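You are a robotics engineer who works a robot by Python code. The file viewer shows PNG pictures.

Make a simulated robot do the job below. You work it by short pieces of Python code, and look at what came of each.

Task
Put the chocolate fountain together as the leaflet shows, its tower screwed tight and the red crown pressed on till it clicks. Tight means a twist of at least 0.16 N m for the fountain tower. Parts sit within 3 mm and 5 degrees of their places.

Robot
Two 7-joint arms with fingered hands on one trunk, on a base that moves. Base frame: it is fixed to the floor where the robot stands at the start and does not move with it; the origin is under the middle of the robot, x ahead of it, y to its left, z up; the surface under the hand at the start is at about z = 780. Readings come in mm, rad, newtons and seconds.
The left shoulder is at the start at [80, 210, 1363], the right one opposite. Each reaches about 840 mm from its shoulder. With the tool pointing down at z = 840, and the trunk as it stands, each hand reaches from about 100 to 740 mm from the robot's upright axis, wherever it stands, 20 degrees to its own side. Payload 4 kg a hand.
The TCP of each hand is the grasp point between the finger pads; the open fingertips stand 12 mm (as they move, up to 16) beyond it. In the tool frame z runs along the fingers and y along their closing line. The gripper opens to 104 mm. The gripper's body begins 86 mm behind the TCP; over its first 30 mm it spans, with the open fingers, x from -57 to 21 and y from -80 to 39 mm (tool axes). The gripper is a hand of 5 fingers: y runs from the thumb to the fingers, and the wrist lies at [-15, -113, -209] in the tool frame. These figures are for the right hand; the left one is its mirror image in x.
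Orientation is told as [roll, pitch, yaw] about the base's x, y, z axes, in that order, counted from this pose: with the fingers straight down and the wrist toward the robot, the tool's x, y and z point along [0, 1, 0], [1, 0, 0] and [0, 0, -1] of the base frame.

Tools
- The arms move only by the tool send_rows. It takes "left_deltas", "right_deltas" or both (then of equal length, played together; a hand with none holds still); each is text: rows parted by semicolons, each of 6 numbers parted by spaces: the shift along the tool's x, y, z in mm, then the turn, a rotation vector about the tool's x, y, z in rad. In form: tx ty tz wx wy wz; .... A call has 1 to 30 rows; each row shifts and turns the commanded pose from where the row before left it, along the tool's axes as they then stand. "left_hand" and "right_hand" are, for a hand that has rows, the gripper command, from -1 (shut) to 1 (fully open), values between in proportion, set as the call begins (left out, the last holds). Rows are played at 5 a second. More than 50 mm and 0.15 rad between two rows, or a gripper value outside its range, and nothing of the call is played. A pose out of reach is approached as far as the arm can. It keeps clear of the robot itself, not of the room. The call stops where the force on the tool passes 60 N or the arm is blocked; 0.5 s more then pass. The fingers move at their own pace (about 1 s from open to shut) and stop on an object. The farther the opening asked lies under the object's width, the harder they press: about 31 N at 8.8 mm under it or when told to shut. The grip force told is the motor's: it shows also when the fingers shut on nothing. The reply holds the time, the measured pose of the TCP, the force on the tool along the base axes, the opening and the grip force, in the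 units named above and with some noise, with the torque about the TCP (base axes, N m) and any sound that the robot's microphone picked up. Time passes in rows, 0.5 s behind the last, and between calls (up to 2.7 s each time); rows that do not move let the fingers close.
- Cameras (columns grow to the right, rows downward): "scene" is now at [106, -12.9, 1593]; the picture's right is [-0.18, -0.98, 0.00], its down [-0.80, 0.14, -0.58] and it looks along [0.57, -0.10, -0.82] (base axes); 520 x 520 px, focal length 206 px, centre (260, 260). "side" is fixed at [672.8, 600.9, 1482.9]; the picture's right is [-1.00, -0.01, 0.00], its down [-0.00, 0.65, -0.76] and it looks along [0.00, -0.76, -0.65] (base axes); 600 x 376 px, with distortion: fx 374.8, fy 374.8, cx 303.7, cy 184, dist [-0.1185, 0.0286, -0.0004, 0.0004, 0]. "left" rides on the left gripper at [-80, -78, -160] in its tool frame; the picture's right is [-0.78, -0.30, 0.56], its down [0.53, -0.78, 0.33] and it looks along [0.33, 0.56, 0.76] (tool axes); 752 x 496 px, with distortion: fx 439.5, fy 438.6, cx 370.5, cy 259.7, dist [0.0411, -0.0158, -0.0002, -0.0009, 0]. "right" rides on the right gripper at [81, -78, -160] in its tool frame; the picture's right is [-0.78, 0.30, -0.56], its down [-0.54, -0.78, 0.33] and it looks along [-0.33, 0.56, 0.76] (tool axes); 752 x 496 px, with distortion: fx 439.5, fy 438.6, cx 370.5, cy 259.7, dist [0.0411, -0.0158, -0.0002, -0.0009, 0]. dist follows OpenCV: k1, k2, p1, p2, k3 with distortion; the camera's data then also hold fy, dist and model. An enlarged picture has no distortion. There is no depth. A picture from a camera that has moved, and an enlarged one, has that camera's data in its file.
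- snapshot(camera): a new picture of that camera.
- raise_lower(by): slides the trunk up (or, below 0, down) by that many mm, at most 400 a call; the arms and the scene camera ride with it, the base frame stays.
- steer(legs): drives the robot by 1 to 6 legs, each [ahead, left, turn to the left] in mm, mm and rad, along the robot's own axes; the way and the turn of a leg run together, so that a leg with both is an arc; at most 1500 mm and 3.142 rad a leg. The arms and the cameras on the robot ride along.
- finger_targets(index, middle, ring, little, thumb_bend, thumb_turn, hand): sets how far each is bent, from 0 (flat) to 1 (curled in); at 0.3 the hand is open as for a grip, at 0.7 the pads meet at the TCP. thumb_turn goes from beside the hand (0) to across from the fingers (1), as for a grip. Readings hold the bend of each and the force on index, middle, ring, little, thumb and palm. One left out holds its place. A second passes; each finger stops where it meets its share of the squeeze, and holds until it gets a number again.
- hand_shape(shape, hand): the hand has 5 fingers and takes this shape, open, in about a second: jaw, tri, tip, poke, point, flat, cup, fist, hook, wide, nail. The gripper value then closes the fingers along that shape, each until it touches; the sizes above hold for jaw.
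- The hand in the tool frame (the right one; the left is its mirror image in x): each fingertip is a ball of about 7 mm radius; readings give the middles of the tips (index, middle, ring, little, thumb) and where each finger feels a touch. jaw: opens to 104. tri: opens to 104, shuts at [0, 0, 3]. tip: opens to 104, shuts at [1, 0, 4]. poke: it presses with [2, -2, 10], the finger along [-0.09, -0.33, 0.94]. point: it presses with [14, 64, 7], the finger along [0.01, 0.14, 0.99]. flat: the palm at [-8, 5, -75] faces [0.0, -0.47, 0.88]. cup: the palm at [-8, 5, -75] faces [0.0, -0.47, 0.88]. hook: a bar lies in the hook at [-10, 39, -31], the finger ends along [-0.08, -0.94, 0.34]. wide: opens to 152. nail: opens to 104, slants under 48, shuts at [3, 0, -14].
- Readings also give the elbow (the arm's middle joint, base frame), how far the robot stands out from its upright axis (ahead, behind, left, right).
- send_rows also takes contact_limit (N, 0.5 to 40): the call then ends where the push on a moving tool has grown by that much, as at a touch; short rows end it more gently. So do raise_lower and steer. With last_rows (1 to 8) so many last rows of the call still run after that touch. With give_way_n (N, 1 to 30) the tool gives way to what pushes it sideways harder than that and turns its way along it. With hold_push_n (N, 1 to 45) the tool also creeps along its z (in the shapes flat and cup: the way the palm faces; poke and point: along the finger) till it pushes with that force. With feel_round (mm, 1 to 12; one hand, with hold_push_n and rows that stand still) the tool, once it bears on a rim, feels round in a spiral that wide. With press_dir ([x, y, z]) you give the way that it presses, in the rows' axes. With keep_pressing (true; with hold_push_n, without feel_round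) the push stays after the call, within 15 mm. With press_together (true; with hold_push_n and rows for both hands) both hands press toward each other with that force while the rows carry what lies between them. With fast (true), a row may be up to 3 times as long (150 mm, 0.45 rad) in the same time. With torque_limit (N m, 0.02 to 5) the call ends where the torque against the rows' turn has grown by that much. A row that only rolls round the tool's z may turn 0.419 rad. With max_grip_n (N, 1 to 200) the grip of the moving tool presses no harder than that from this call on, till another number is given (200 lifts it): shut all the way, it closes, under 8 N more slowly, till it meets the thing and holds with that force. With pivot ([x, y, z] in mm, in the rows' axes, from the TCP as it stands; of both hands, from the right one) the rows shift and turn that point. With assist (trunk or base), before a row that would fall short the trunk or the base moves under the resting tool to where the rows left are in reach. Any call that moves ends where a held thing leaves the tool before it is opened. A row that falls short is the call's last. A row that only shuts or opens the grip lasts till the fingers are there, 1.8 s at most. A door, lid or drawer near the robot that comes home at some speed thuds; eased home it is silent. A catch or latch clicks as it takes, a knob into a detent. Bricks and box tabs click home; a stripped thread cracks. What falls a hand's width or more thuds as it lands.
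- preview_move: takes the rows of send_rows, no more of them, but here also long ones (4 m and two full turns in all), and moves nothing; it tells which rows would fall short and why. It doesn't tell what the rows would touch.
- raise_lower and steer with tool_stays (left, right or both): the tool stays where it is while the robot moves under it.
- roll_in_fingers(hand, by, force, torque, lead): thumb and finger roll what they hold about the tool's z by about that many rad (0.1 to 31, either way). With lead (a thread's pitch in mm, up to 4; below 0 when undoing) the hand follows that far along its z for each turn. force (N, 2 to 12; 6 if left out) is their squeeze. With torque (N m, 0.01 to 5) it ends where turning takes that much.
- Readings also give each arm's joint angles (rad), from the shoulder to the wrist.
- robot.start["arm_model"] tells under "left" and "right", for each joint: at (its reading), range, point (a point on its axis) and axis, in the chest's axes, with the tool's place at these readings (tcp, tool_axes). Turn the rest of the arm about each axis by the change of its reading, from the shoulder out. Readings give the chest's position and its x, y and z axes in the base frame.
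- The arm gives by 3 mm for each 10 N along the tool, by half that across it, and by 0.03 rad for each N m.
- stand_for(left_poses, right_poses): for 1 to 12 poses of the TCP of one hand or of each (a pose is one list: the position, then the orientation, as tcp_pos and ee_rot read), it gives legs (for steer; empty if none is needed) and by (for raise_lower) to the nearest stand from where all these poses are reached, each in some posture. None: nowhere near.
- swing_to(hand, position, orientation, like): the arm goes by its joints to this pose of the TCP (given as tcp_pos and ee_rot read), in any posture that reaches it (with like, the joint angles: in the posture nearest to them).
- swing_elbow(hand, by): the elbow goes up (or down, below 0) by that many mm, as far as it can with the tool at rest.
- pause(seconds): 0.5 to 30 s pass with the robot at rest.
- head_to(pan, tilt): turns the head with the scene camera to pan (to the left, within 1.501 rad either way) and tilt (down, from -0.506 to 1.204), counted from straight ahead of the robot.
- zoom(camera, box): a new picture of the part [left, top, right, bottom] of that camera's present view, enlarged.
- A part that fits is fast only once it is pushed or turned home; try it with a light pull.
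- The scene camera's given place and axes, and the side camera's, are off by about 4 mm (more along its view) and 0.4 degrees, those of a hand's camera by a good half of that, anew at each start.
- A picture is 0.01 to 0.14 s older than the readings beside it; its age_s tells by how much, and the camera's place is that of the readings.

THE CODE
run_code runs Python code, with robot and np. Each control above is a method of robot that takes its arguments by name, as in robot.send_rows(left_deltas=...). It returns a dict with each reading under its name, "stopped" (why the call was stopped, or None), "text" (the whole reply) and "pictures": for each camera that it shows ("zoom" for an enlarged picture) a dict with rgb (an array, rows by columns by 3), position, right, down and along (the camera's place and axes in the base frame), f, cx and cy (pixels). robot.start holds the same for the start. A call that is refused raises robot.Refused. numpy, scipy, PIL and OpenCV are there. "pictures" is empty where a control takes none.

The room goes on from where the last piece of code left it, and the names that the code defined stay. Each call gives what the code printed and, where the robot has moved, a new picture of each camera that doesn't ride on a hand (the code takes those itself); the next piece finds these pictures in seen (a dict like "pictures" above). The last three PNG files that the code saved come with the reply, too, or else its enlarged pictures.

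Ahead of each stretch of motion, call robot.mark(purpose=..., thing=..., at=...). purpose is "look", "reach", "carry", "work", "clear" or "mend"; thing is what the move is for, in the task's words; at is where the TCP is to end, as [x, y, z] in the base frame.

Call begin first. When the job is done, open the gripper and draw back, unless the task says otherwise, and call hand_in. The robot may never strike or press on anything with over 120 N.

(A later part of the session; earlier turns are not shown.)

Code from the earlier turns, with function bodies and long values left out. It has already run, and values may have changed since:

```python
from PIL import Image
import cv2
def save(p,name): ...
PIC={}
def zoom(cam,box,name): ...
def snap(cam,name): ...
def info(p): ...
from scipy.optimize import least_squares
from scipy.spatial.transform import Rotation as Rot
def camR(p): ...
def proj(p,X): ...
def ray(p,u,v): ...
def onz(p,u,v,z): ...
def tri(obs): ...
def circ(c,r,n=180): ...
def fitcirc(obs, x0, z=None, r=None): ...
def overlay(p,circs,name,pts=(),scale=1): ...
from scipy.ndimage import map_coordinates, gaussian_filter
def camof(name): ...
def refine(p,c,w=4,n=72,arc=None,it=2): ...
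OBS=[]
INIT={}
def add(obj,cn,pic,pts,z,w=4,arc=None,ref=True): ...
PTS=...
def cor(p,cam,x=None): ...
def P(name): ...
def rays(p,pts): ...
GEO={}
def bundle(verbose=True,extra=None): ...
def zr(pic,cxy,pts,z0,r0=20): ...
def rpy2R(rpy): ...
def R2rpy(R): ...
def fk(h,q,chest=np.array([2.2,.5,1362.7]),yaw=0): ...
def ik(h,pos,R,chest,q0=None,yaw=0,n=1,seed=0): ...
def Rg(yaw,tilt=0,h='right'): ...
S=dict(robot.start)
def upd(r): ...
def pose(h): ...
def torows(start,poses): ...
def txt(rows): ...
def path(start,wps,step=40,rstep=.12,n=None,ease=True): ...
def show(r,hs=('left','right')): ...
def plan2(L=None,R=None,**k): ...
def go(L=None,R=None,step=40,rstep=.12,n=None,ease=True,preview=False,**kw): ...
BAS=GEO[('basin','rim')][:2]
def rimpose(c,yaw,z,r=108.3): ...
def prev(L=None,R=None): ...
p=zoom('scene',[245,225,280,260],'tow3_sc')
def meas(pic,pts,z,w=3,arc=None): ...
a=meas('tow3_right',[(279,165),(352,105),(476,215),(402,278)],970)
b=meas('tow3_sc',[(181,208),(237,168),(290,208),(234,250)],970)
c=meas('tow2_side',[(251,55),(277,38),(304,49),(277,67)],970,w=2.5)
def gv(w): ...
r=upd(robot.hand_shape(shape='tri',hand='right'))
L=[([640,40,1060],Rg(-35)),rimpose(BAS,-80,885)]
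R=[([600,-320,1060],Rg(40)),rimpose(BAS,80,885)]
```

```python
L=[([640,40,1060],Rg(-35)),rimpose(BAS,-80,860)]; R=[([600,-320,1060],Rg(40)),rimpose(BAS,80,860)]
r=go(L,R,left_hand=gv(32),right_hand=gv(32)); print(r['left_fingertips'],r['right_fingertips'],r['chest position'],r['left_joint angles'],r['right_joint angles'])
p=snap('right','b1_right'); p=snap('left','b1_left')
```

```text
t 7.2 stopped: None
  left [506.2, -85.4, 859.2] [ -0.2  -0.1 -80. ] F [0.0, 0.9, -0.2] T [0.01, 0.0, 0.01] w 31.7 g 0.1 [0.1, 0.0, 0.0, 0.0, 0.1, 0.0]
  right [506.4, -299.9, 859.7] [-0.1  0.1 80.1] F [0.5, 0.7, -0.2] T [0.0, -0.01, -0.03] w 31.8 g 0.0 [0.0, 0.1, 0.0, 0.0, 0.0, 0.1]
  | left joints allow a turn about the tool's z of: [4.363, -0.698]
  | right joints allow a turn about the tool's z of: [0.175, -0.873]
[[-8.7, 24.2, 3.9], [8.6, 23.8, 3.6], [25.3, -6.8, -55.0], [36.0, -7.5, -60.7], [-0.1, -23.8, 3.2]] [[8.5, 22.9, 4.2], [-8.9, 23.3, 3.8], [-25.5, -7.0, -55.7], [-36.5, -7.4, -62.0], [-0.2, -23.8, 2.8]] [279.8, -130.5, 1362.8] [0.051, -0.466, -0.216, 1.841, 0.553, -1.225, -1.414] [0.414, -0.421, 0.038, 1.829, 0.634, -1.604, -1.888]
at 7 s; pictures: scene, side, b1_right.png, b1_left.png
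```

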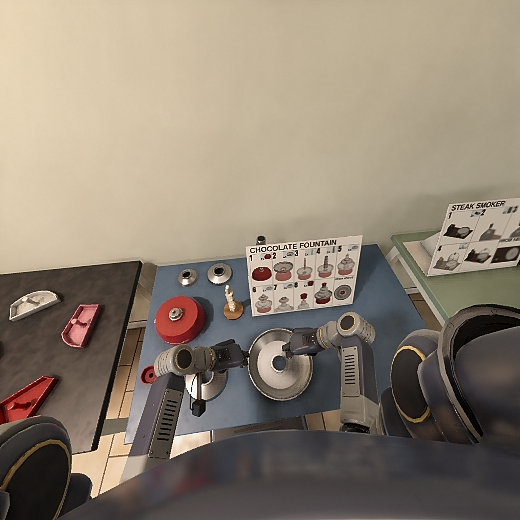

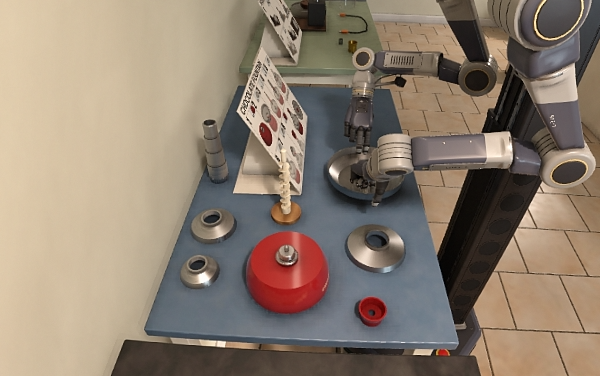

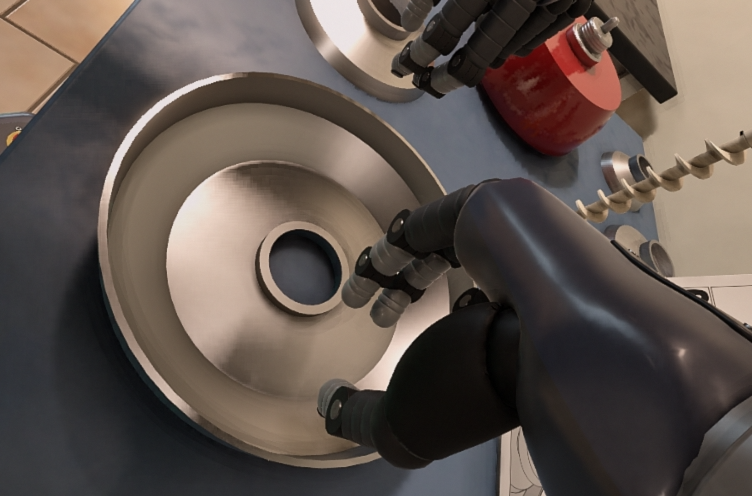

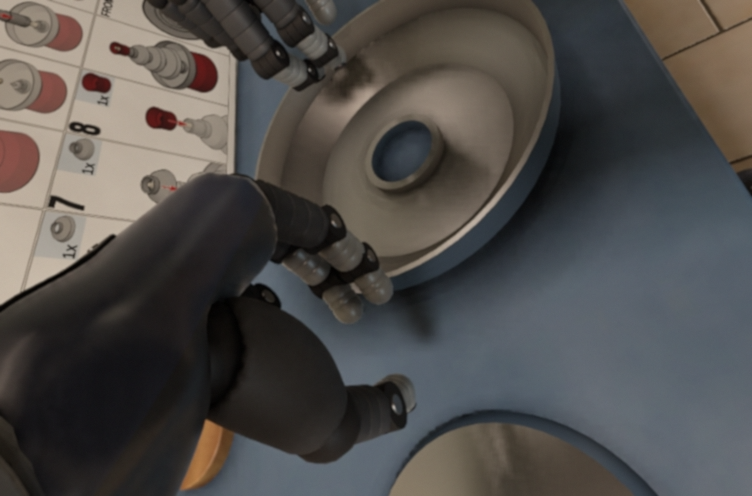

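```python
a=meas('b1_right',[(270,265),(300,229),(341,270),(310,305)],793.7); print(a[0],a[2])
b=meas('b1_left',[(372,160),(405,122),(432,140),(395,181)],793.7); print(b[0],b[2])
p=zoom('scene',[140,290,340,420],'b1_sc'); 
overlay(P('b1_sc'),[GEO[('basin','rim')],GEO[('t1','sh')],GEO[('base','top')],GEO[('crown','rim')]],'o1',pts=[GEO['augtop']])
p=zoom('side',[300,110,440,280],'b1_side')
overlay(P('b1_side'),[GEO[('basin','rim')],GEO[('t1','sh')],GEO[('base','top')]],'o2')
overlay(P('b1_right'),[GEO[('basin','rim')],GEO[('t1','sh')],GEO[('base','top')]],'o3',pts=[GEO['pin']])
print(r['text'])
```

```text
[ 494.98 -240.52  793.7    24.23] 0.05
[ 498.04 -236.37  793.7    24.23] 0.19
time_s: 7.2
left_tcp_pos: [506.2, -85.4, 859.2]
left_ee_rot: [-0.004, -0.002, -1.397]
left_contact_force: [0.0, 0.9, -0.2]
left_wrist_torque: [0.01, 0.0, 0.01]
left_grip_width: 31.7
left_grasp_force: 0.1
left_shape: tri
left_bend: [0.58, 0.58, 0.95, 0.96, 0.58, 1.0]
left_finger forces: [0.1, 0.0, 0.0, 0.0, 0.1, 0.0]
left_fingertips: [[-8.7, 24.2, 3.9], [8.6, 23.8, 3.6], [25.3, -6.8, -55.0], [36.0, -7.5, -60.7], [-0.1, -23.8, 3.2]]
left_joint angles: [0.051, -0.466, -0.216, 1.841, 0.553, -1.225, -1.414]
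left_elbow: [208.7, 73.8, 1106.3]
right_tcp_pos: [506.4, -299.9, 859.7]
right_ee_rot: [-0.001, 0.002, 1.398]
right_contact_force: [0.5, 0.7, -0.2]
right_wrist_torque: [0.0, -0.01, -0.03]
right_grip_width: 31.8
right_grasp_force: 0.0
right_shape: tri
right_bend: [0.58, 0.58, 0.95, 0.96, 0.58, 1.0]
right_finger forces: [0.0, 0.1, 0.0, 0.0, 0.0, 0.1]
right_fingertips: [[8.5, 22.9, 4.2], [-8.9, 23.3, 3.8], [-25.5, -7.0, -55.7], [-36.5, -7.4, -62.0], [-0.2, -23.8, 2.8]]
right_joint angles: [0.414, -0.421, 0.038, 1.829, 0.634, -1.604, -1.888]
right_elbow: [229.6, -279.9, 1097.8]
left joints allow a turn about the tool's z of: [4.363, -0.698]
right joints allow a turn about the tool's z of: [0.175, -0.873]
trunk travel left (down, up): [-738.0, 102.0]
robot x, y, heading: [277.3, -130.7, 0.006]
stands out: [293.0, 270.0, 278.0, 343.0]
chest position: [279.8, -130.5, 1362.8]
chest axes: [[1.0, 0.0015, -0.0004], [-0.0015, 1.0, 0.0001], [0.0004, -0.0001, 1.0]]
head pan, tilt: [-0.178, 0.953]
at 7 s; pictures: b1_side.png, o2.png, o3.png
```

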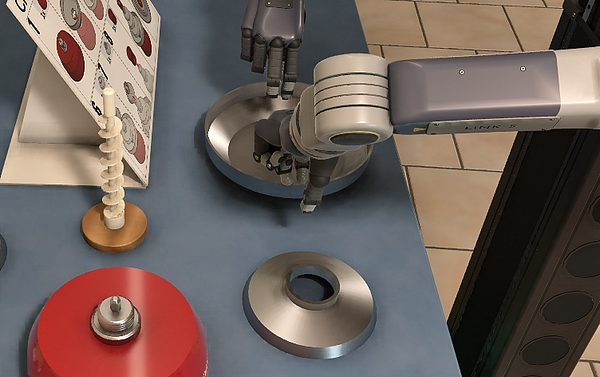

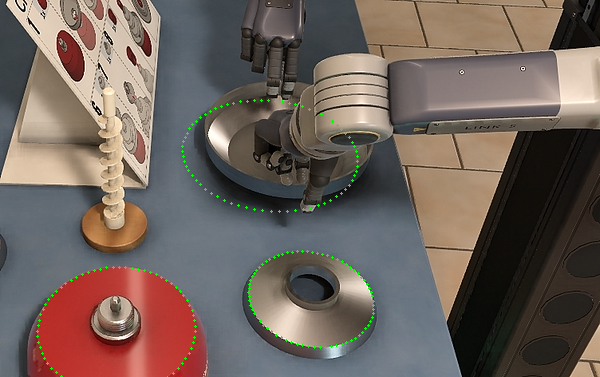

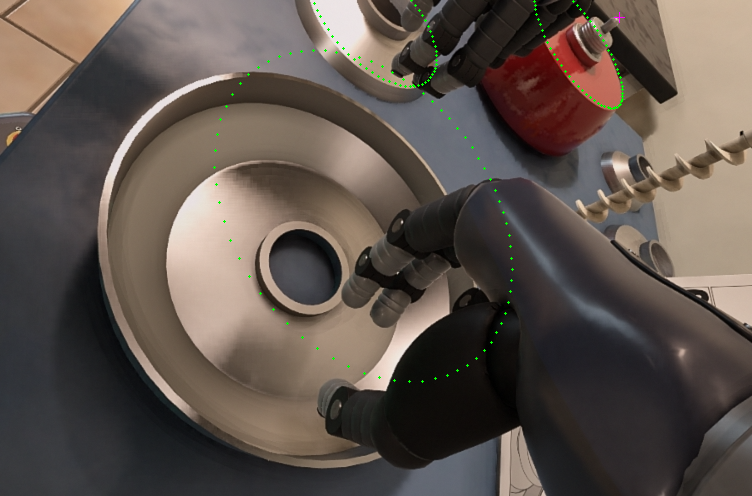

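```python
a=meas('b1_side',[(292,286),(312,270),(334,288),(313,301)],816,w=2); print('t1 hole',a[0],a[2])
a=meas('b1_side',[(247,296),(305,251),(376,303),(320,346)],794,w=2); print('t1 sh',a[0],a[2])
pl=path((np.array([799.9,118.6,1093.2]),Rg(0)),L); print(np.array([p for p,_ in pl]))
pl=path((np.array([737.8,-345.8,1166.1]),Rg(0)),R); print(np.array([p for p,_ in pl]))
p=zoom('side',[160,100,420,340],'b1b_side')
overlay(P('b1b_side'),[GEO[('basin','rim')],GEO[('t1','sh')],GEO[('base','top')],GEO[('t2','sh')],GEO[('t3','out')],GEO[('crown','rim')]],'o2',pts=[GEO['augtop'],GEO['leafTL'],GEO['leafBL']])
overlay(P('b1_sc'),[GEO[('basin','rim')],GEO[('t1','sh')],GEO[('base','top')],GEO[('crown','rim')]],'o1',pts=[GEO['augtop']])
```

```text
t1 hole [500.8   20.54 816.    22.64] 0.67
t1 sh [500.06  17.21 794.    67.89] 0.2
[[ 784.32  112.48 1092.87]
 [ 755.64  100.65 1090.61]
 [ 723.44   86.3  1085.57]
 [ 693.26   71.47 1078.46]
 [ 665.51   56.17 1069.85]
 [ 640.58   40.4  1060.25]
 [ 617.67   24.15 1047.19]
 [ 595.76    7.43 1028.  ]
 [ 575.05   -9.76 1003.35]
 [ 555.79  -27.42  973.94]
 [ 538.19  -45.56  940.46]
 [ 522.46  -64.16  903.61]
 [ 512.04  -78.43  874.17]
 [ 507.61  -85.18  860.  ]]
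[[ 726.25 -343.78 1161.49]
 [ 704.99 -340.03 1151.13]
 [ 680.99 -335.71 1136.45]
 [ 658.21 -331.51 1119.41]
 [ 636.74 -327.42 1100.37]
 [ 616.71 -323.46 1079.7 ]
 [ 598.22 -319.62 1057.74]
 [ 580.83 -315.89 1033.1 ]
 [ 564.28 -312.26 1004.91]
 [ 548.69 -308.73  973.54]
 [ 534.16 -305.31  939.35]
 [ 520.8  -302.    902.71]
 [ 511.63 -299.59  873.83]
 [ 507.61 -298.49  860.  ]]
at 7 s; pictures: b1b_side.png, o2.png, o1.png
```

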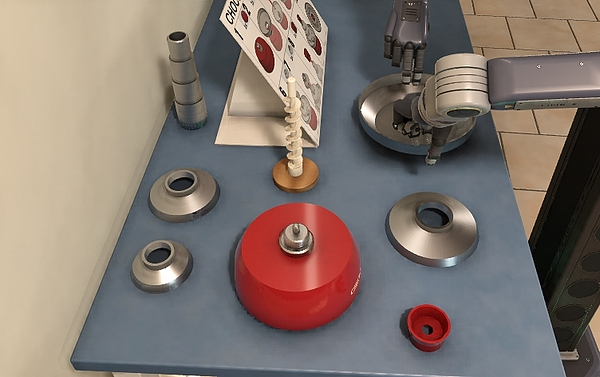

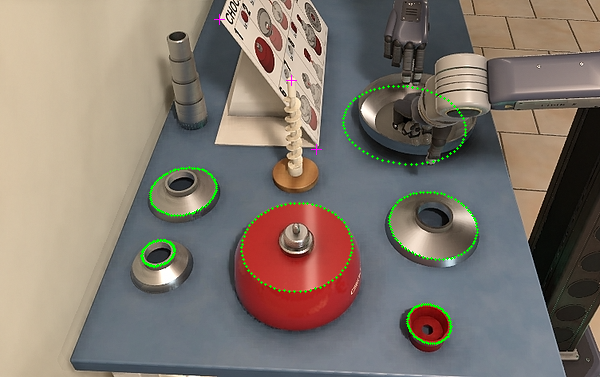

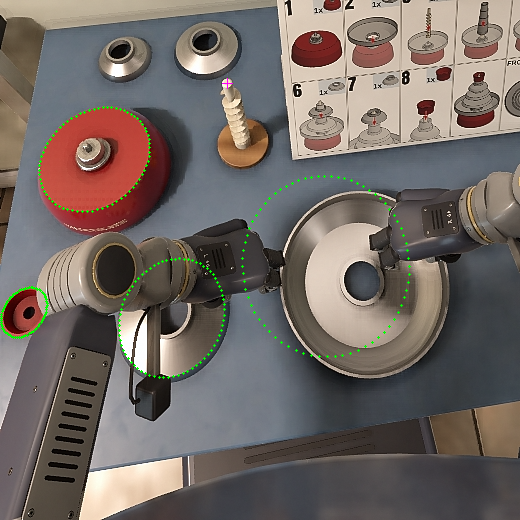

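```python
p=zoom('right',[90,60,470,480],'b2_right'); p=zoom('left',[245,0,575,300],'b2_left'); p=zoom('scene',[244,324,320,404],'b2_sc')
def addg(obj,cn,pic,c,w=5,arc=None,it=3):
    p=P(pic); c,pp,sd=refine(p,c,w,arc=arc,it=it)
    OBS[:]=[o for o in OBS if not(o[0]==obj and o[1]==cn and o[2]==pic)]
    OBS.append((obj,cn,pic,pp[np.linspace(0,len(pp)-1,min(14,len(pp))).astype(int)])); INIT[(obj,cn)]=c.copy(); print(obj,cn,pic,c,len(pp),round(sd,2)); return c
c1=addg('basin2','hole','b2_right',[495,-240.5,793.7,24.3],w=3)
c2=addg('basin2','floor','b2_right',[495,-240.5,786.1,76.7],w=4)
c3=addg('basin2','hole','b2_left',[498,-236.4,793.7,24.3],w=3)
c4=addg('basin2','floor','b2_left',[498,-236.4,786.1,76.7],w=4)
c5=addg('basin2','hole','b2_sc',[495.5,-239.5,793.7,24.4],w=4)
c6=addg('basin2','floor','b2_sc',[495.5,-239.5,786.1,76.8],w=4)
overlay(P('b2_right'),[c1,c2,[c1[0],c1[1],828,110]],'o1');overlay(P('b2_left'),[c3,c4,[c3[0],c3[1],828,110]],'o2');overlay(P('b2_sc'),[c5,c6,[c5[0],c5[1],828,110]],'o3')
```

```text
basin2 hole b2_right [ 494.93 -240.57  793.7    24.27] 72 0.11
basin2 floor b2_right [ 494.94 -240.5   786.1    76.38] 45 0.09
basin2 hole b2_left [ 498.02 -236.48  793.7    24.35] 70 0.13
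basin2 floor b2_left [ 498.08 -236.52  786.1    76.68] 53 0.12
basin2 hole b2_sc [ 496.06 -237.35  793.7    24.46] 57 0.07
basin2 floor b2_sc [ 496.06 -237.29  786.1    76.86] 51 0.08
at 7 s; pictures: o1.png, o2.png, o3.png
```

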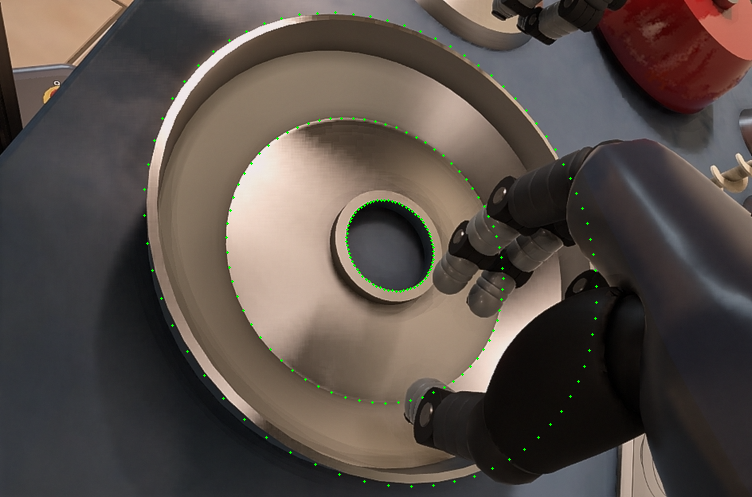

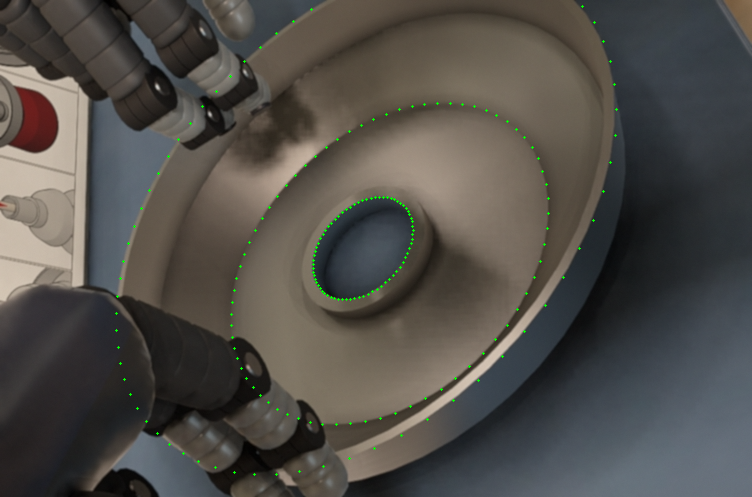

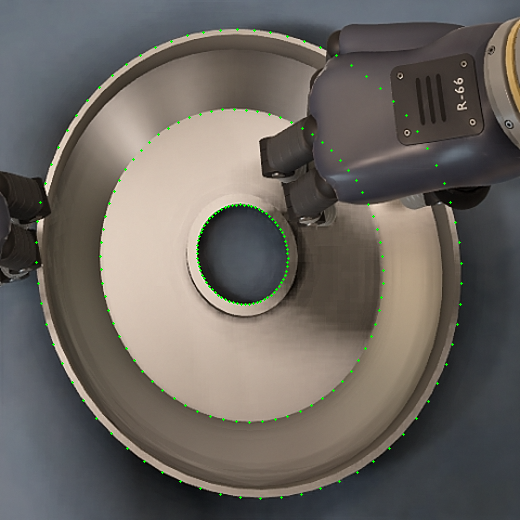

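```python
addg('basin2','rim','b2_right',[495,-240.5,828,109],w=3,arc=(90,300))
addg('basin2','rim','b2_sc',[496,-237.3,828,110],w=2.5)
p=zoom('scene',[150,260,250,350],'b3_sc'); p=zoom('right',[470,0,640,165],'b3_right')
addg('base','top','b3_sc',GEO[('base','top')],w=7)
addg('t2','sh','b3_sc',GEO[('t2','sh')],w=5); addg('t2','hole','b3_sc',GEO[('t2','hole')],w=3); addg('t3','hole','b3_sc',GEO[('t3','hole')],w=3)
overlay(P('b3_sc'),[INIT[('base','top')],INIT[('t2','sh')],INIT[('t2','hole')],INIT[('t3','hole')]],'o1',pts=[GEO['pin'],GEO['augtop']])
overlay(P('b3_right'),[GEO[('base','top')]],'o2',pts=[GEO['pin']])
```

```text
basin2 rim b2_right [ 494.65 -240.73  828.    108.85] 36 0.07
basin2 rim b2_sc [ 496.05 -237.31  828.    109.84] 54 0.09
base top b3_sc [708.28 106.43 856.88  75.88] 66 0.14
t2 sh b3_sc [905.09 -53.18 794.21  53.98] 72 0.19
t2 hole b3_sc [905.19 -53.16 816.24  21.81] 66 0.18
t3 hole b3_sc [911.41  90.9  816.05  18.82] 72 0.21
at 7 s; pictures: b3_right.png, o1.png, o2.png
```

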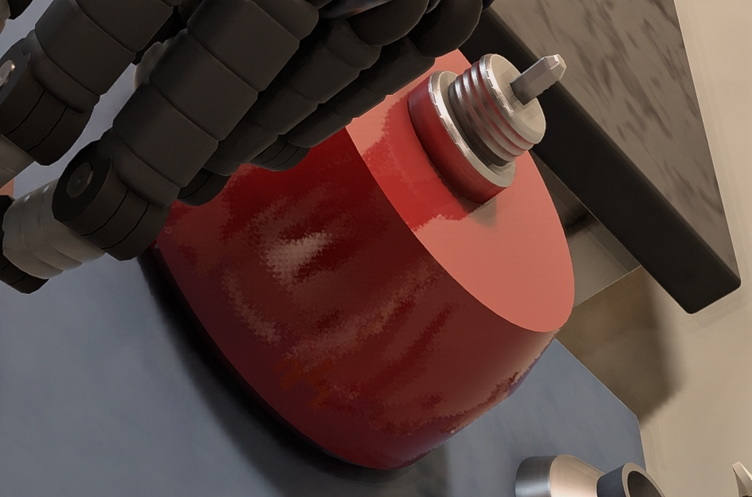

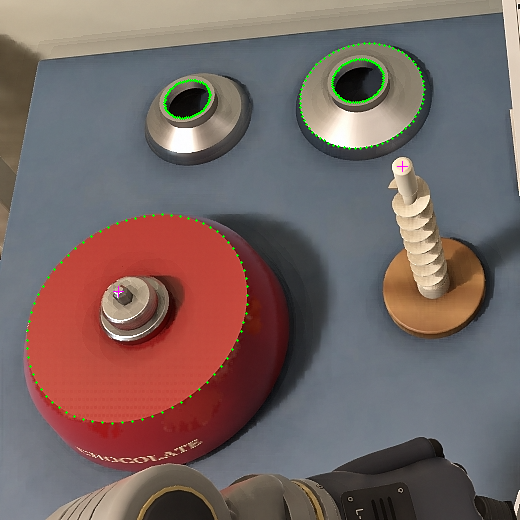

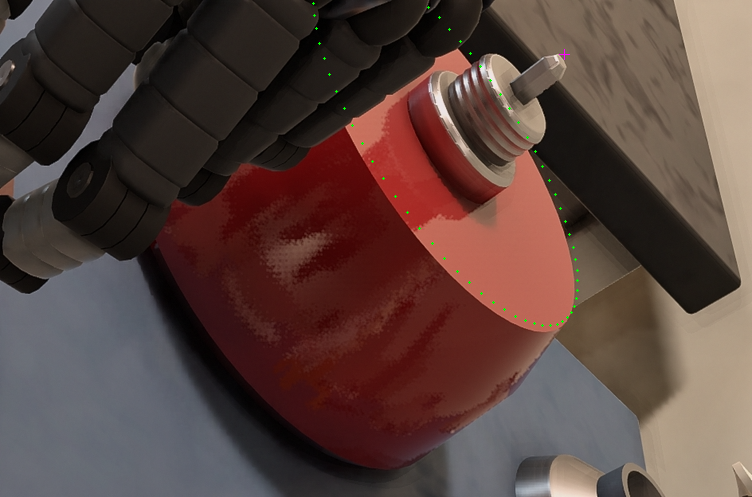

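```python
add('base','top','b3_right',[(346,127),(420,240),(520,328),(560,326),(574,280),(535,160)],856,w=3,arc=None,ref=False)
PTS[0][1].append(('b3_right',559,62)); PTS[0][1].append(('b3_sc',119,291)); PTS[1][1].append(('b3_sc',402,166))
def extra(C,O,K,Q):
    e=[]
    for cn in ('hole','floor'): e+=list((K[('basin',cn)]-K[('basin2',cn)])/.1)
    return e
OBS[:]=[o for o in OBS if not(o[0]=='basin2' and o[1]=='rim')]
bundle(extra=extra)
```

```text
base top b3_right [706.04  98.24 856.    75.58] 6 0
 res base top b3_right 0.63
scene [ 3.84 -3.06  3.11] [ 0.11  0.08 -0.18]
side [-0.06 -3.58 -0.95] [-0.05  0.12  0.14]
left [ 1.22 -0.02  1.39] [-0.02  0.17  0.32]
right [ 1.79 -1.45  0.67] [ 0.08  0.04 -0.11]
('base', 'top') [709.7  105.11 855.96  76.02]
('basin', 'floor') [ 527.72 -193.74  784.92   77.01]
('basin', 'hole') [ 527.72 -193.74  792.54   24.49]
('basin', 'rim') [ 527.72 -193.74  826.97  110.08]
('basin2', 'floor') [ 497.07 -238.86  784.91   76.99]
('basin2', 'hole') [ 497.07 -238.86  792.53   24.47]
('crown', 'floor') [534.72 198.44 795.13  20.02]
('crown', 'hole') [534.72 198.44 795.16   7.42]
('crown', 'rim') [534.72 198.44 810.87  27.98]
('t1', 'hole') [501.25  15.34 815.07  24.85]
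('t1', 'out') [501.25  15.34 814.9   28.93]
('t1', 'sh') [501.25  15.34 793.04  67.99]
('t2', 'hole') [906.71 -54.85 815.23  21.89]
('t2', 'out') [906.71 -54.85 815.14  25.97]
('t2', 'sh') [906.71 -54.85 793.17  54.05]
('t3', 'hole') [912.94  89.38 815.03  18.88]
('t3', 'out') [912.94  89.38 814.98  22.98]
pin [709.47 105.06 896.48]
augtop [721.56 -99.15 987.71]
leafTL [ 834.24 -179.07 1044.58]
leafBL [ 686.94 -173.59  777.99]
at 7 s; pictures: none, as the robot has not moved
```

```python
BAS=GEO[('basin2','hole')][:2].copy(); B=GEO[('base','top')][:2].copy()
L=[rimpose(BAS,-80,848,108.5),rimpose(BAS,-80,819,108.5)]; R=[rimpose(BAS,80,848,108.5),rimpose(BAS,80,819,108.5)]
seq=[(BAS,848),(BAS,819),(BAS,900),(np.array([570,20]),955),(B,955),(B,897),(B,980)]
prev(L=[rimpose(c,-80,z) for c,z in seq],R=[rimpose(c,80,z) for c,z in seq])
robot.mark(purpose="reach",thing="basin",at=R[-1][0].tolist())
r=go(L,R,step=14)
p=snap('right','b4_right'); p=snap('left','b4_left')
```

```text
every row is in reach
left fingertips at the last pose, as now bent (base frame): [[685.0, 188.0, 977.0], [703.0, 191.0, 977.0], [714.0, 223.0, 1036.0], [724.0, 226.0, 1042.0], [686.0, 236.0, 978.0]]
right fingertips at the last pose, as now bent (base frame): [[686.0, 24.0, 976.0], [704.0, 21.0, 976.0], [715.0, -12.0, 1036.0], [725.0, -15.0, 1042.0], [687.0, -24.0, 977.0]]
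t 9.4 stopped: None
  left [477.5, -132.0, 818.3] [  0.2   0.  -79.9] F [0.2, 0.7, -0.2] T [-0.01, 0.03, -0.03] w 31.7 g 0.1 [0.1, 0.0, 0.1, 0.0, 0.1, 0.0]
  right [478.5, -345.0, 819.0] [ 0.1  0.  80. ] F [0.2, 0.3, -0.1] T [0.0, -0.03, -0.03] w 31.8 g 0.1 [0.0, 0.0, 0.1, 0.0, 0.0, 0.1]
  | left joints allow a turn about the tool's z of: [4.189, -0.698]
  | right joints allow a turn about the tool's z of: [0.175, -1.571]
at 9 s; pictures: scene, side, b4_right.png, b4_left.png
```

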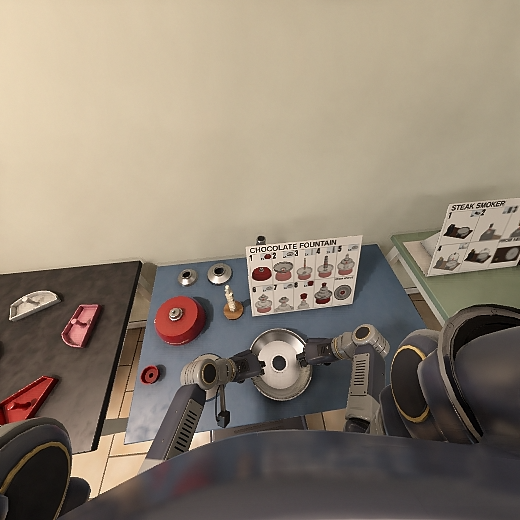

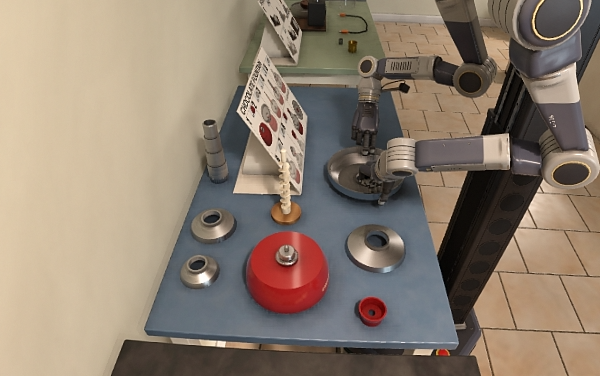

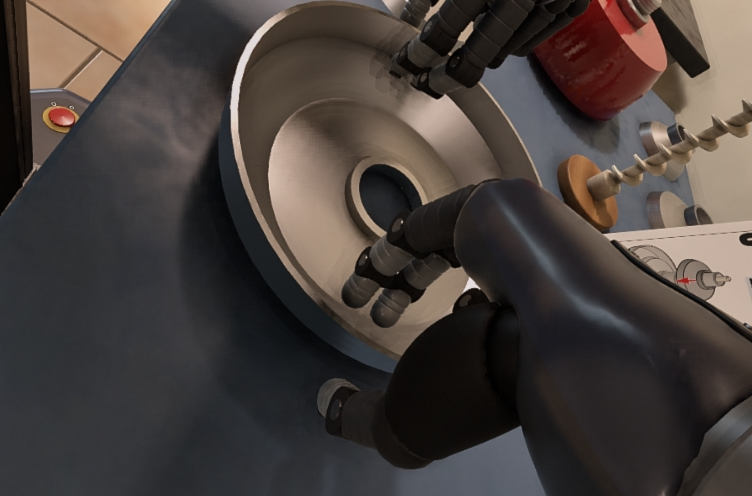

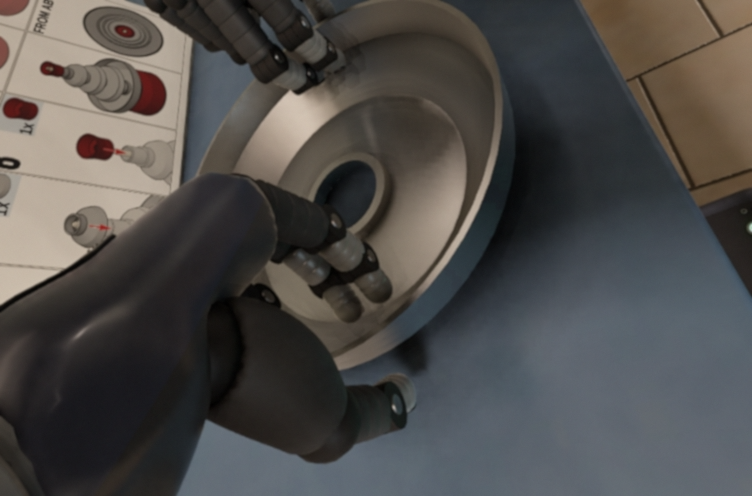

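```python
Z='0 0 0 0 0 0'
robot.mark(purpose="carry",thing="basin",at=rimpose(B,80,896,108.5)[0].tolist())
r=upd(robot.send_rows(left_deltas=Z,right_deltas=Z,left_hand=-1,right_hand=-1)); show(r); print(r['left_fingertips'],r['right_fingertips'])
ok=r['left_grasp_force']>10 and r['right_grasp_force']>10 and r['left_grip_width']<8 and r['right_grip_width']<8
p=zoom('scene',[244,324,320,404],'b5_sc')
c=refine(P('b5_sc'),[*BAS,792.5,24.5],5)[0]; print(c, ok)
```

```text
t 11.1 stopped: None
  left [477.2, -133.5, 818.9] [  0.2   0.  -80. ] F [-0.8, -2.9, 0.0] T [-0.09, -0.04, -0.08] w 0.7 g 31.1 [10.3, 13.0, 0.1, 0.1, 20.4, 0.0]
  right [478.5, -344.5, 819.0] [ 0.1  0.  80. ] F [0.7, 2.4, 0.0] T [0.05, 0.0, 0.06] w 1.8 g 31.4 [9.1, 10.5, 0.0, 0.1, 17.2, 0.0]
  | left_mean force: [-0.03, -0.73, 0.03]
  | right_mean force: [0.17, 0.68, 0.16]
  | left joints allow a turn about the tool's z of: [4.189, -0.698]
  | right joints allow a turn about the tool's z of: [0.175, -1.571]
[[-6.0, 5.4, 3.0], [7.7, 7.4, 4.4], [25.6, -7.0, -57.0], [36.7, -8.4, -62.6], [-0.9, -6.0, 0.5]] [[9.2, 8.3, 3.9], [-8.6, 7.1, 4.7], [-25.2, -7.4, -57.1], [-35.5, -8.5, -63.3], [0.0, -4.5, 2.0]]
[ 496.58 -238.95  792.5    24.48] True
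at 11 s; pictures: scene, side, b5_sc.png
```

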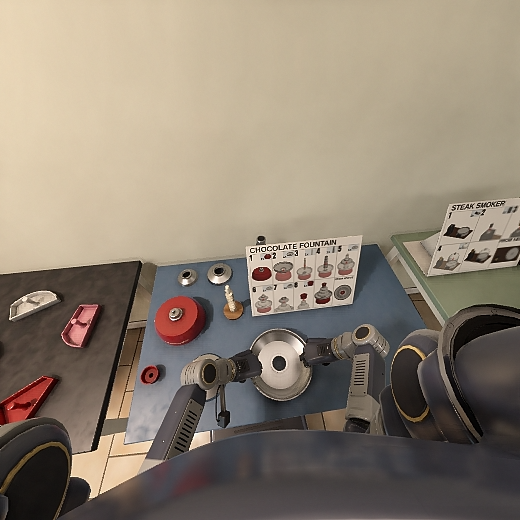

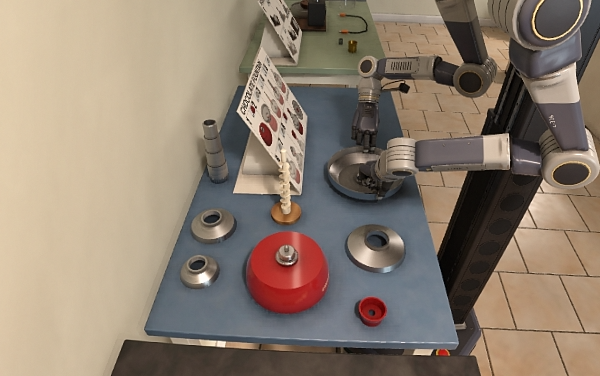

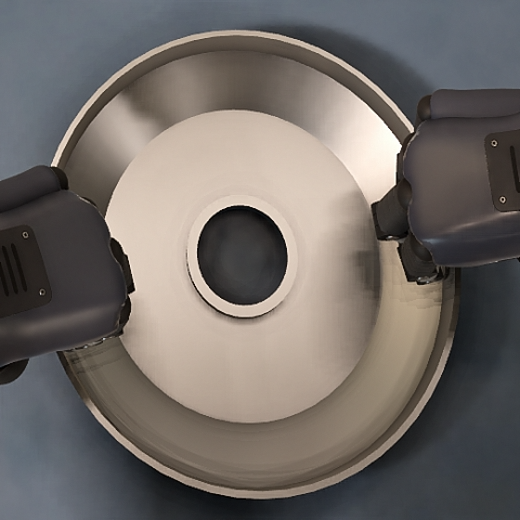

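```python
def shift2(ds,**k):
    (pl,Rl),(pr,Rr)=pose('left'),pose('right')
    pts=[p for p,_ in path((np.zeros(3),np.eye(3)),[(d,np.eye(3)) for d in ds],step=k.pop('step',25),n=k.pop('n',None),ease=k.pop('ease',True))]
    D=np.diff(np.array([np.zeros(3)]+pts),axis=0)
    a=txt([np.r_[Rl.T@d,0,0,0] for d in D]); b=txt([np.r_[Rr.T@d,0,0,0] for d in D])
    r=upd(robot.send_rows(left_deltas=a,right_deltas=b,**k)); show(r); return r
d=B-c[:2]
r=shift2([[0,0,22],[4,40,85],[45,230,138],[d[0]-40,d[1]-15,140],[d[0],d[1],132]],step=28)
p=zoom('scene',[140,270,225,355],'b6_sc'); p=zoom('side',[235,200,340,290],'b6_side'); p=snap('right','b6_right')
```

```text
t 16.0 stopped: None
  left [693.2, 212.7, 951.4] [  0.   -0.2 -80.2] F [0.5, -3.4, -1.9] T [-0.06, 0.02, -0.08] w 0.0 g 31.2 [11.4, 17.4, 0.0, 0.0, 26.1, 0.0]
  right [694.2, 2.0, 950.0] [ 0.2  0.1 79.9] F [0.6, 2.0, -0.9] T [0.06, 0.04, 0.05] w 0.3 g 30.8 [13.6, 15.5, 0.0, 0.1, 26.4, 0.0]
  | left joints allow a turn about the tool's z of: [0.175, -5.411]
  | right joints allow a turn about the tool's z of: [3.142, -1.571]
at 16 s; pictures: scene, side, b6_sc.png, b6_side.png, b6_right.png
```

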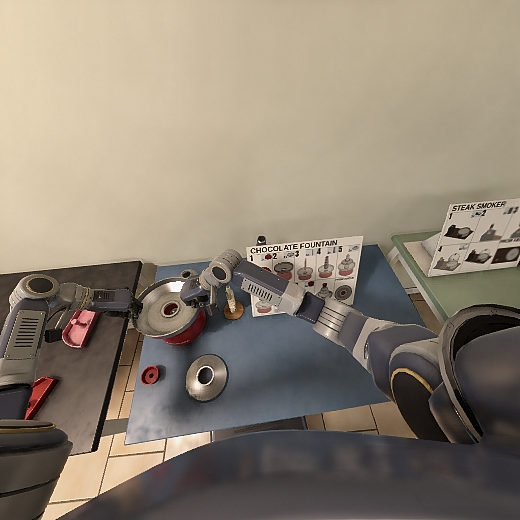

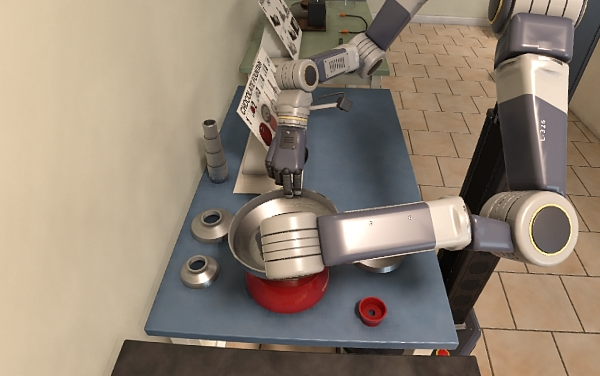

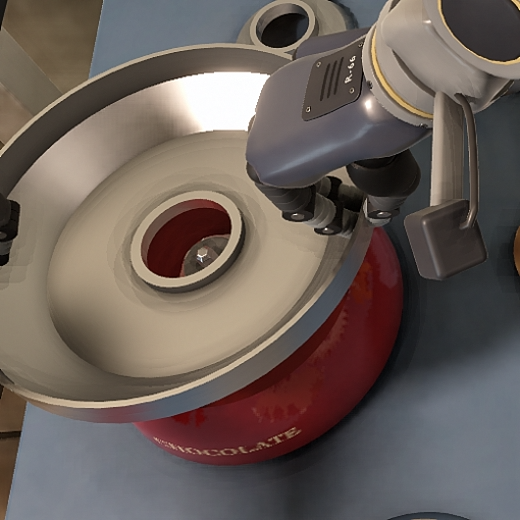

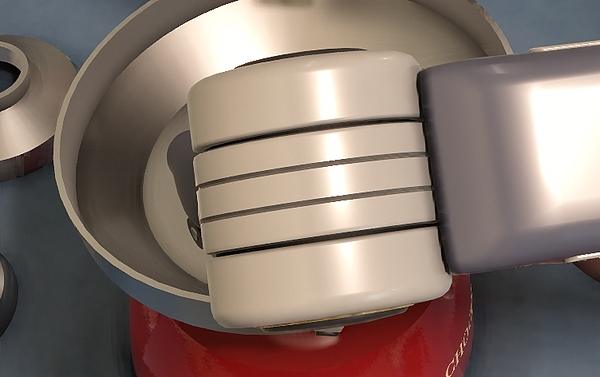

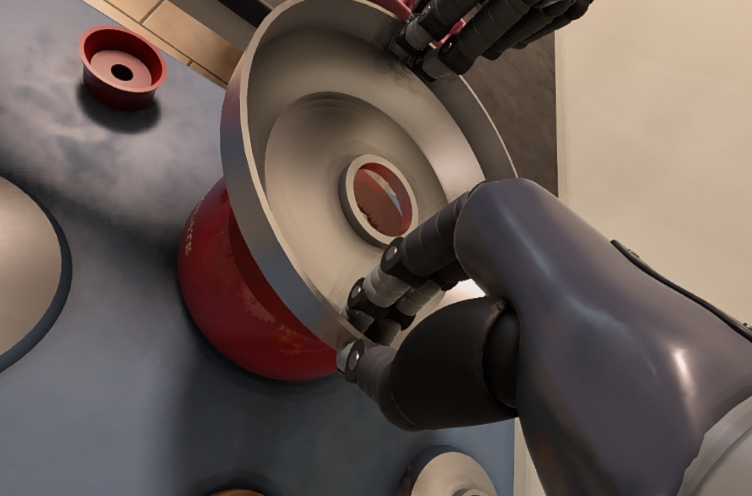

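```python
def circ3(c,nrm,r,n=72):
    nrm=np.array(nrm,float); nrm/=np.linalg.norm(nrm); a=np.cross([0,1,0],nrm); a/=np.linalg.norm(a); b=np.cross(nrm,a)
    t=np.linspace(0,2*np.pi,n,endpoint=False); return np.array(c)+r*(np.outer(np.cos(t),a)+np.outer(np.sin(t),b))
def edges(p,C,w):
    im=gaussian_filter(np.asarray(p['rgb']).astype(float),(0.8,0.8,0)); H,W=im.shape[:2]
    q=proj(p,C); t=np.roll(q,-1,0)-np.roll(q,1,0); t/=np.linalg.norm(t,axis=1)[:,None]; nn=np.stack([t[:,1],-t[:,0]],1); s=np.arange(-w,w+.01,.25); pts=[]
    for i in range(len(C)):
        L=q[i]+s[:,None]*nn[i]
        if L[:,0].min()<2 or L[:,1].min()<2 or L[:,0].max()>W-3 or L[:,1].max()>H-3: continue
        v=np.stack([map_coordinates(im[...,j],[L[:,1]-.5,L[:,0]-.5],order=1) for j in range(3)],1)
        g=np.linalg.norm(v[4:]-v[:-4],axis=1); j=g.argmax()
        if j==0 or j==len(g)-1 or g[j]<4: continue
        pts.append(L[j+2])
    return np.array(pts)
def fitbody(obs,x0,fs=.2,prior=None):
    # obs: (pic, dz, r, pts); x: origin(3), tilt nx, ny
    pre=[(P(n) if isinstance(n,str) else n,dz,r,pts) for n,dz,r,pts in obs]; pre=[(p['position'],rays(p,pts),dz,r) for p,dz,r,pts in pre if len(pts)]
    def f(x):
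        nrm=np.array([x[3],x[4],1.]); nrm/=np.linalg.norm(nrm); out=[]
        for o,d,dz,r in pre:
            c=x[:3]+dz*nrm; X=o+d*(((c-o)@nrm)/(d@nrm))[:,None]; out.append(np.linalg.norm(X-c,axis=1)-r)
        if prior is not None: out.append(np.array(prior(x)))
        return np.concatenate(out)
    s=least_squares(f,x0,loss='soft_l1',f_scale=fs,x_scale=[1,1,1,.01,.01]); return s.x,float(np.median(np.abs(s.fun)))
def nrm_of(x): n=np.array([x[3],x[4],1.]); return n/np.linalg.norm(n)
def trackbody(spec,x,ws=(4,3,2),prior=None):
    for w in ws:
        n=nrm_of(x); obs=[(pic,dz,r,edges(P(pic),circ3(x[:3]+dz*n,n,r),w)) for pic,dz,r in spec]
        x,e=fitbody(obs,x,prior=prior)
    print('body',x[:3],'tilt deg',np.degrees(x[3:]),'res',round(e,2)); return x
def ovbody(pic,x,cs,name,extra=(),pts=()):
    p=P(pic); im=np.ascontiguousarray(p['rgb']).astype(np.uint8).copy(); n=nrm_of(x)
    for C,col in [(circ3(x[:3]+dz*n,n,r),(0,255,0)) for dz,r in cs]+[(circ(c[:3],c[3],48),(0,200,255)) for c in extra]:
        for u,v in proj(p,C): cv2.circle(im,(int(round(u-.5)),int(round(v-.5))),1,col,-1)
    for X in pts:
        u,v=proj(p,X)[0]; cv2.drawMarker(im,(int(round(u-.5)),int(round(v-.5))),(255,0,255),cv2.MARKER_CROSS,10,1)
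    Image.fromarray(im).save(name+'.png')
p=snap('left','b6_left')
x,e=fitbody([('b6_sc',0,24.5,[(141,250),(195,199),(231,228),(175,278)]),('b6_sc',-7.6,77,[(47,280),(215,130),(160,377)]),('b6_right',0,24.5,[(354,185),(370,162),(412,212),(396,237)]),('b6_right',-7.6,77,[(265,160),(325,92),(400,125)])],[*B,924,0,0],fs=1)
print(x,e)
x=trackbody([('b6_sc',0,24.5),('b6_sc',-7.6,77),('b6_right',0,24.5),('b6_right',-7.6,77)],x)
cs=[(0,24.5),(-7.6,77),(34.4,110)]
ovbody('b6_sc',x,cs,'o1',pts=[GEO['pin']]); ovbody('b6_right',x,cs,'o2',extra=[GEO[('crown','rim')]]); ovbody('b6_left',x,cs,'o3',extra=[GEO[('t1','sh')]])
```

```text
[709.1  106.03 921.17   0.12   0.  ] 0.19129347432405908
body [708.95 105.84 921.42] tilt deg [6.95 0.3 ] res 0.14
at 16 s; pictures: o1.png, o2.png, o3.png
```

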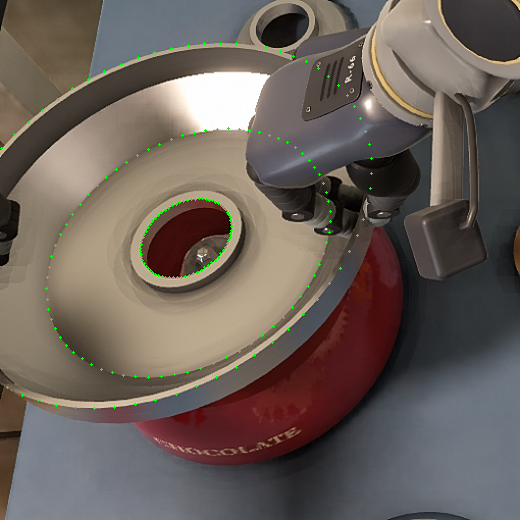

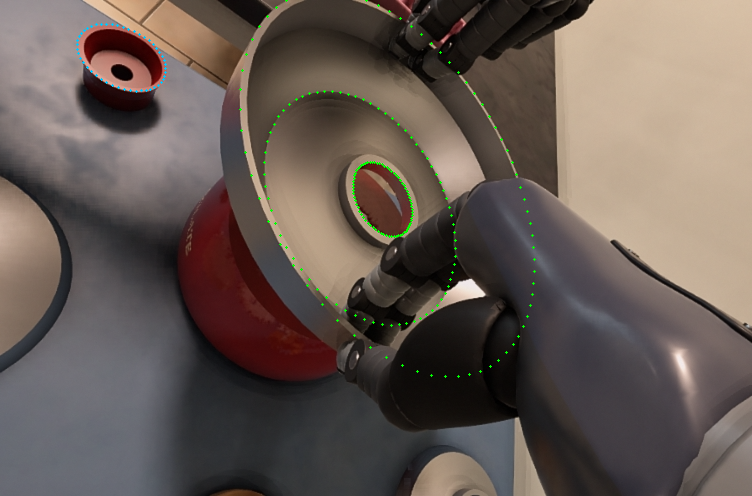

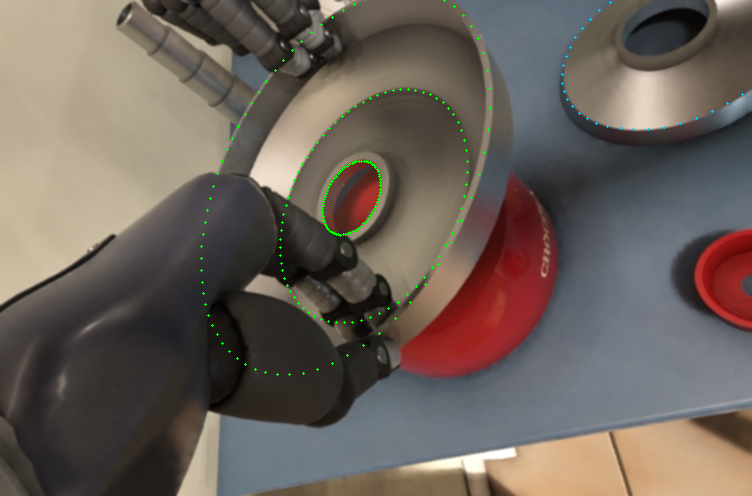

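```python
def rigid(h,c0,c1,Q):
    p,R=pose(h); return (c1+Q@(p-c0),Q@R)
def level(n):
    ax=np.cross(n,[0,0,1.]); s=np.linalg.norm(ax); return Rot.from_rotvec(ax/s*np.arcsin(s)).as_matrix() if s>1e-9 else np.eye(3)
Q=level(nrm_of(x)); c0=x[:3].copy(); c1=np.array([*B,886.])
r=go([rigid('left',c0,c1,Q)],[rigid('right',c0,c1,Q)],n=7)
p=zoom('scene',[140,275,225,360],'b7_sc'); p=snap('right','b7_right'); p=snap('left','b7_left')
x=trackbody([(k,dz,rr) for k in ('b7_sc','b7_right','b7_left') for dz,rr in ((0,24.5),(-7.6,77))],np.array([*c1,0,0]),ws=(6,4,3,2))
ovbody('b7_sc',x,cs,'o1',pts=[GEO['pin']]); ovbody('b7_right',x,cs,'o2',pts=[GEO['pin']]); ovbody('b7_left',x,cs,'o3',pts=[GEO['pin']])
```

```text
t 17.9 stopped: None
  left [690.3, 213.0, 912.8] [  7.2  -1.  -80. ] F [-0.2, -3.2, -1.4] T [-0.07, -0.01, -0.01] w 0.0 g 31.1 [13.7, 16.8, 0.0, 0.1, 26.9, 0.0]
  right [689.1, 1.1, 913.3] [-6.5 -1.8 80.1] F [-0.2, 4.1, -1.3] T [0.07, 0.04, 0.01] w 0.3 g 31.0 [14.2, 15.0, 0.0, 0.0, 26.1, 0.1]
  | left joints allow a turn about the tool's z of: [0.349, -5.585]
  | right joints allow a turn about the tool's z of: [3.142, -1.92]
body [707.81 106.33 886.31] tilt deg [ 1.59 -0.3 ] res 0.3
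at 18 s; pictures: scene, side, o1.png, o2.png, o3.png
```

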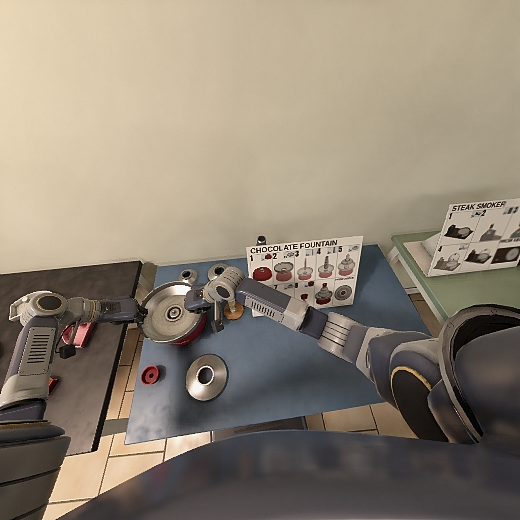

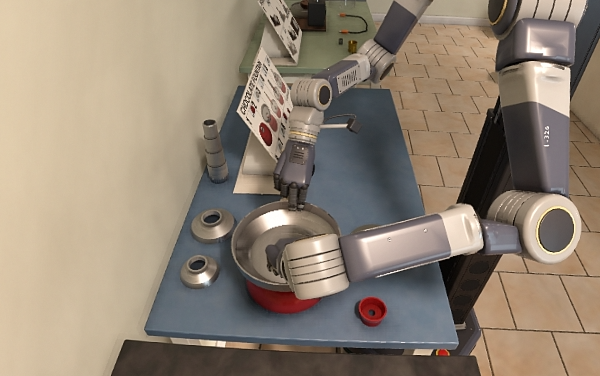

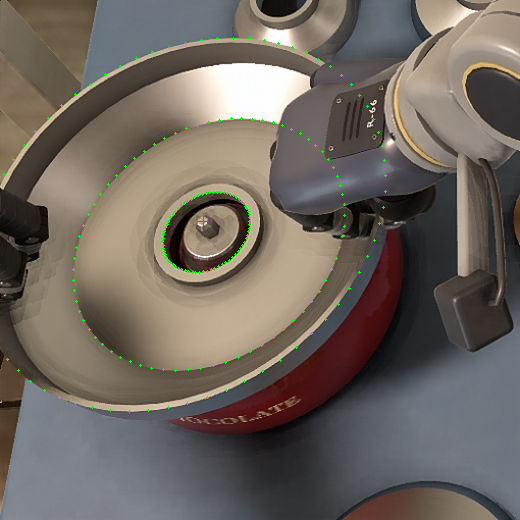

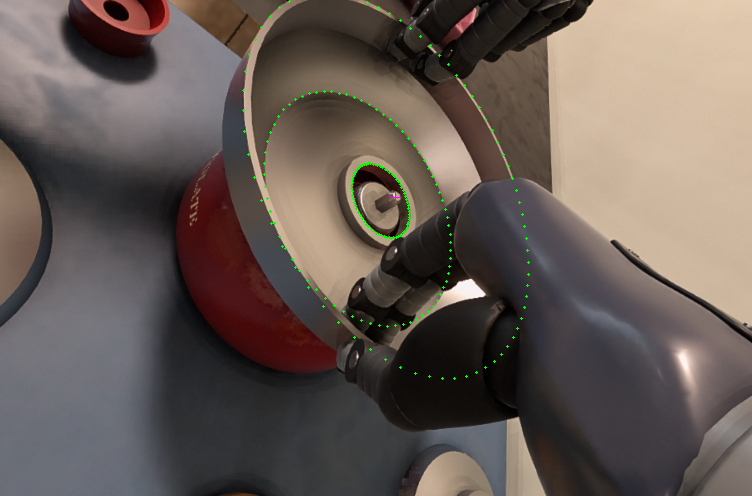

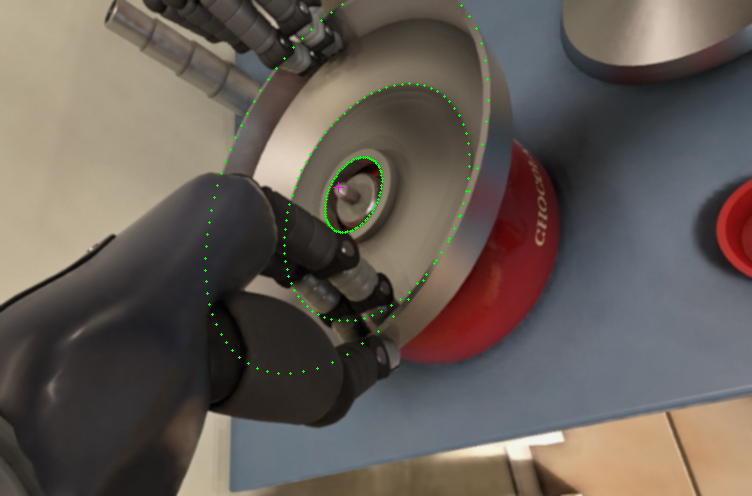

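```python
xs=trackbody([('b7_sc',0,24.5),('b7_sc',-7.6,77)],x.copy(),ws=(3,2),prior=lambda y:[(y[2]-886.3)*20])
x[:2]=(x[:2]+xs[:2])/2
Q=level(nrm_of(x)); c0=x[:3].copy()
r=go([rigid('left',c0,np.array([*B,z]),Q) for z in (882,866.5)],[rigid('right',c0,np.array([*B,z]),Q) for z in (882,866.5)],step=3,ease=False,contact_limit=6)
p=zoom('scene',[140,275,225,360],'b8_sc'); p=snap('right','b8_right'); p=snap('left','b8_left')
x=trackbody([(k,dz,rr) for k in ('b8_sc','b8_right','b8_left') for dz,rr in ((0,24.5),(-7.6,77))],np.array([*B,S['left_tcp_pos'][2]-912.8+886.3,0,0]),ws=(6,4,3,2))
ovbody('b8_sc',x,cs,'o1',pts=[GEO['pin']]); ovbody('b8_right',x,cs,'o2',pts=[GEO['pin']]); ovbody('b8_left',x,cs,'o3',pts=[GEO['pin']])
```

```text
body [707.7  106.06 886.3 ] tilt deg [1.8  0.19] res 0.1
t 20.0 stopped: None
  left [690.0, 210.6, 895.1] [  8.5  -1.6 -80.2] F [-0.2, -4.0, 0.6] T [-0.1, -0.02, -0.04] w 0.0 g 31.2 [14.8, 17.2, 0.0, 0.0, 27.3, 0.0]
  right [691.4, -0.4, 893.7] [-8.  -1.7 80.2] F [-0.4, 4.7, 0.3] T [0.09, 0.03, 0.06] w 0.4 g 31.1 [14.0, 15.7, 0.0, 0.0, 25.8, 0.0]
  | left joints allow a turn about the tool's z of: [0.349, -0.873]
  | right joints allow a turn about the tool's z of: [2.967, -1.745]
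body [709.57 104.22 868.95] tilt deg [ 0.03 -0.38] res 0.32
at 20 s; pictures: scene, side, o1.png, o2.png, o3.png
```

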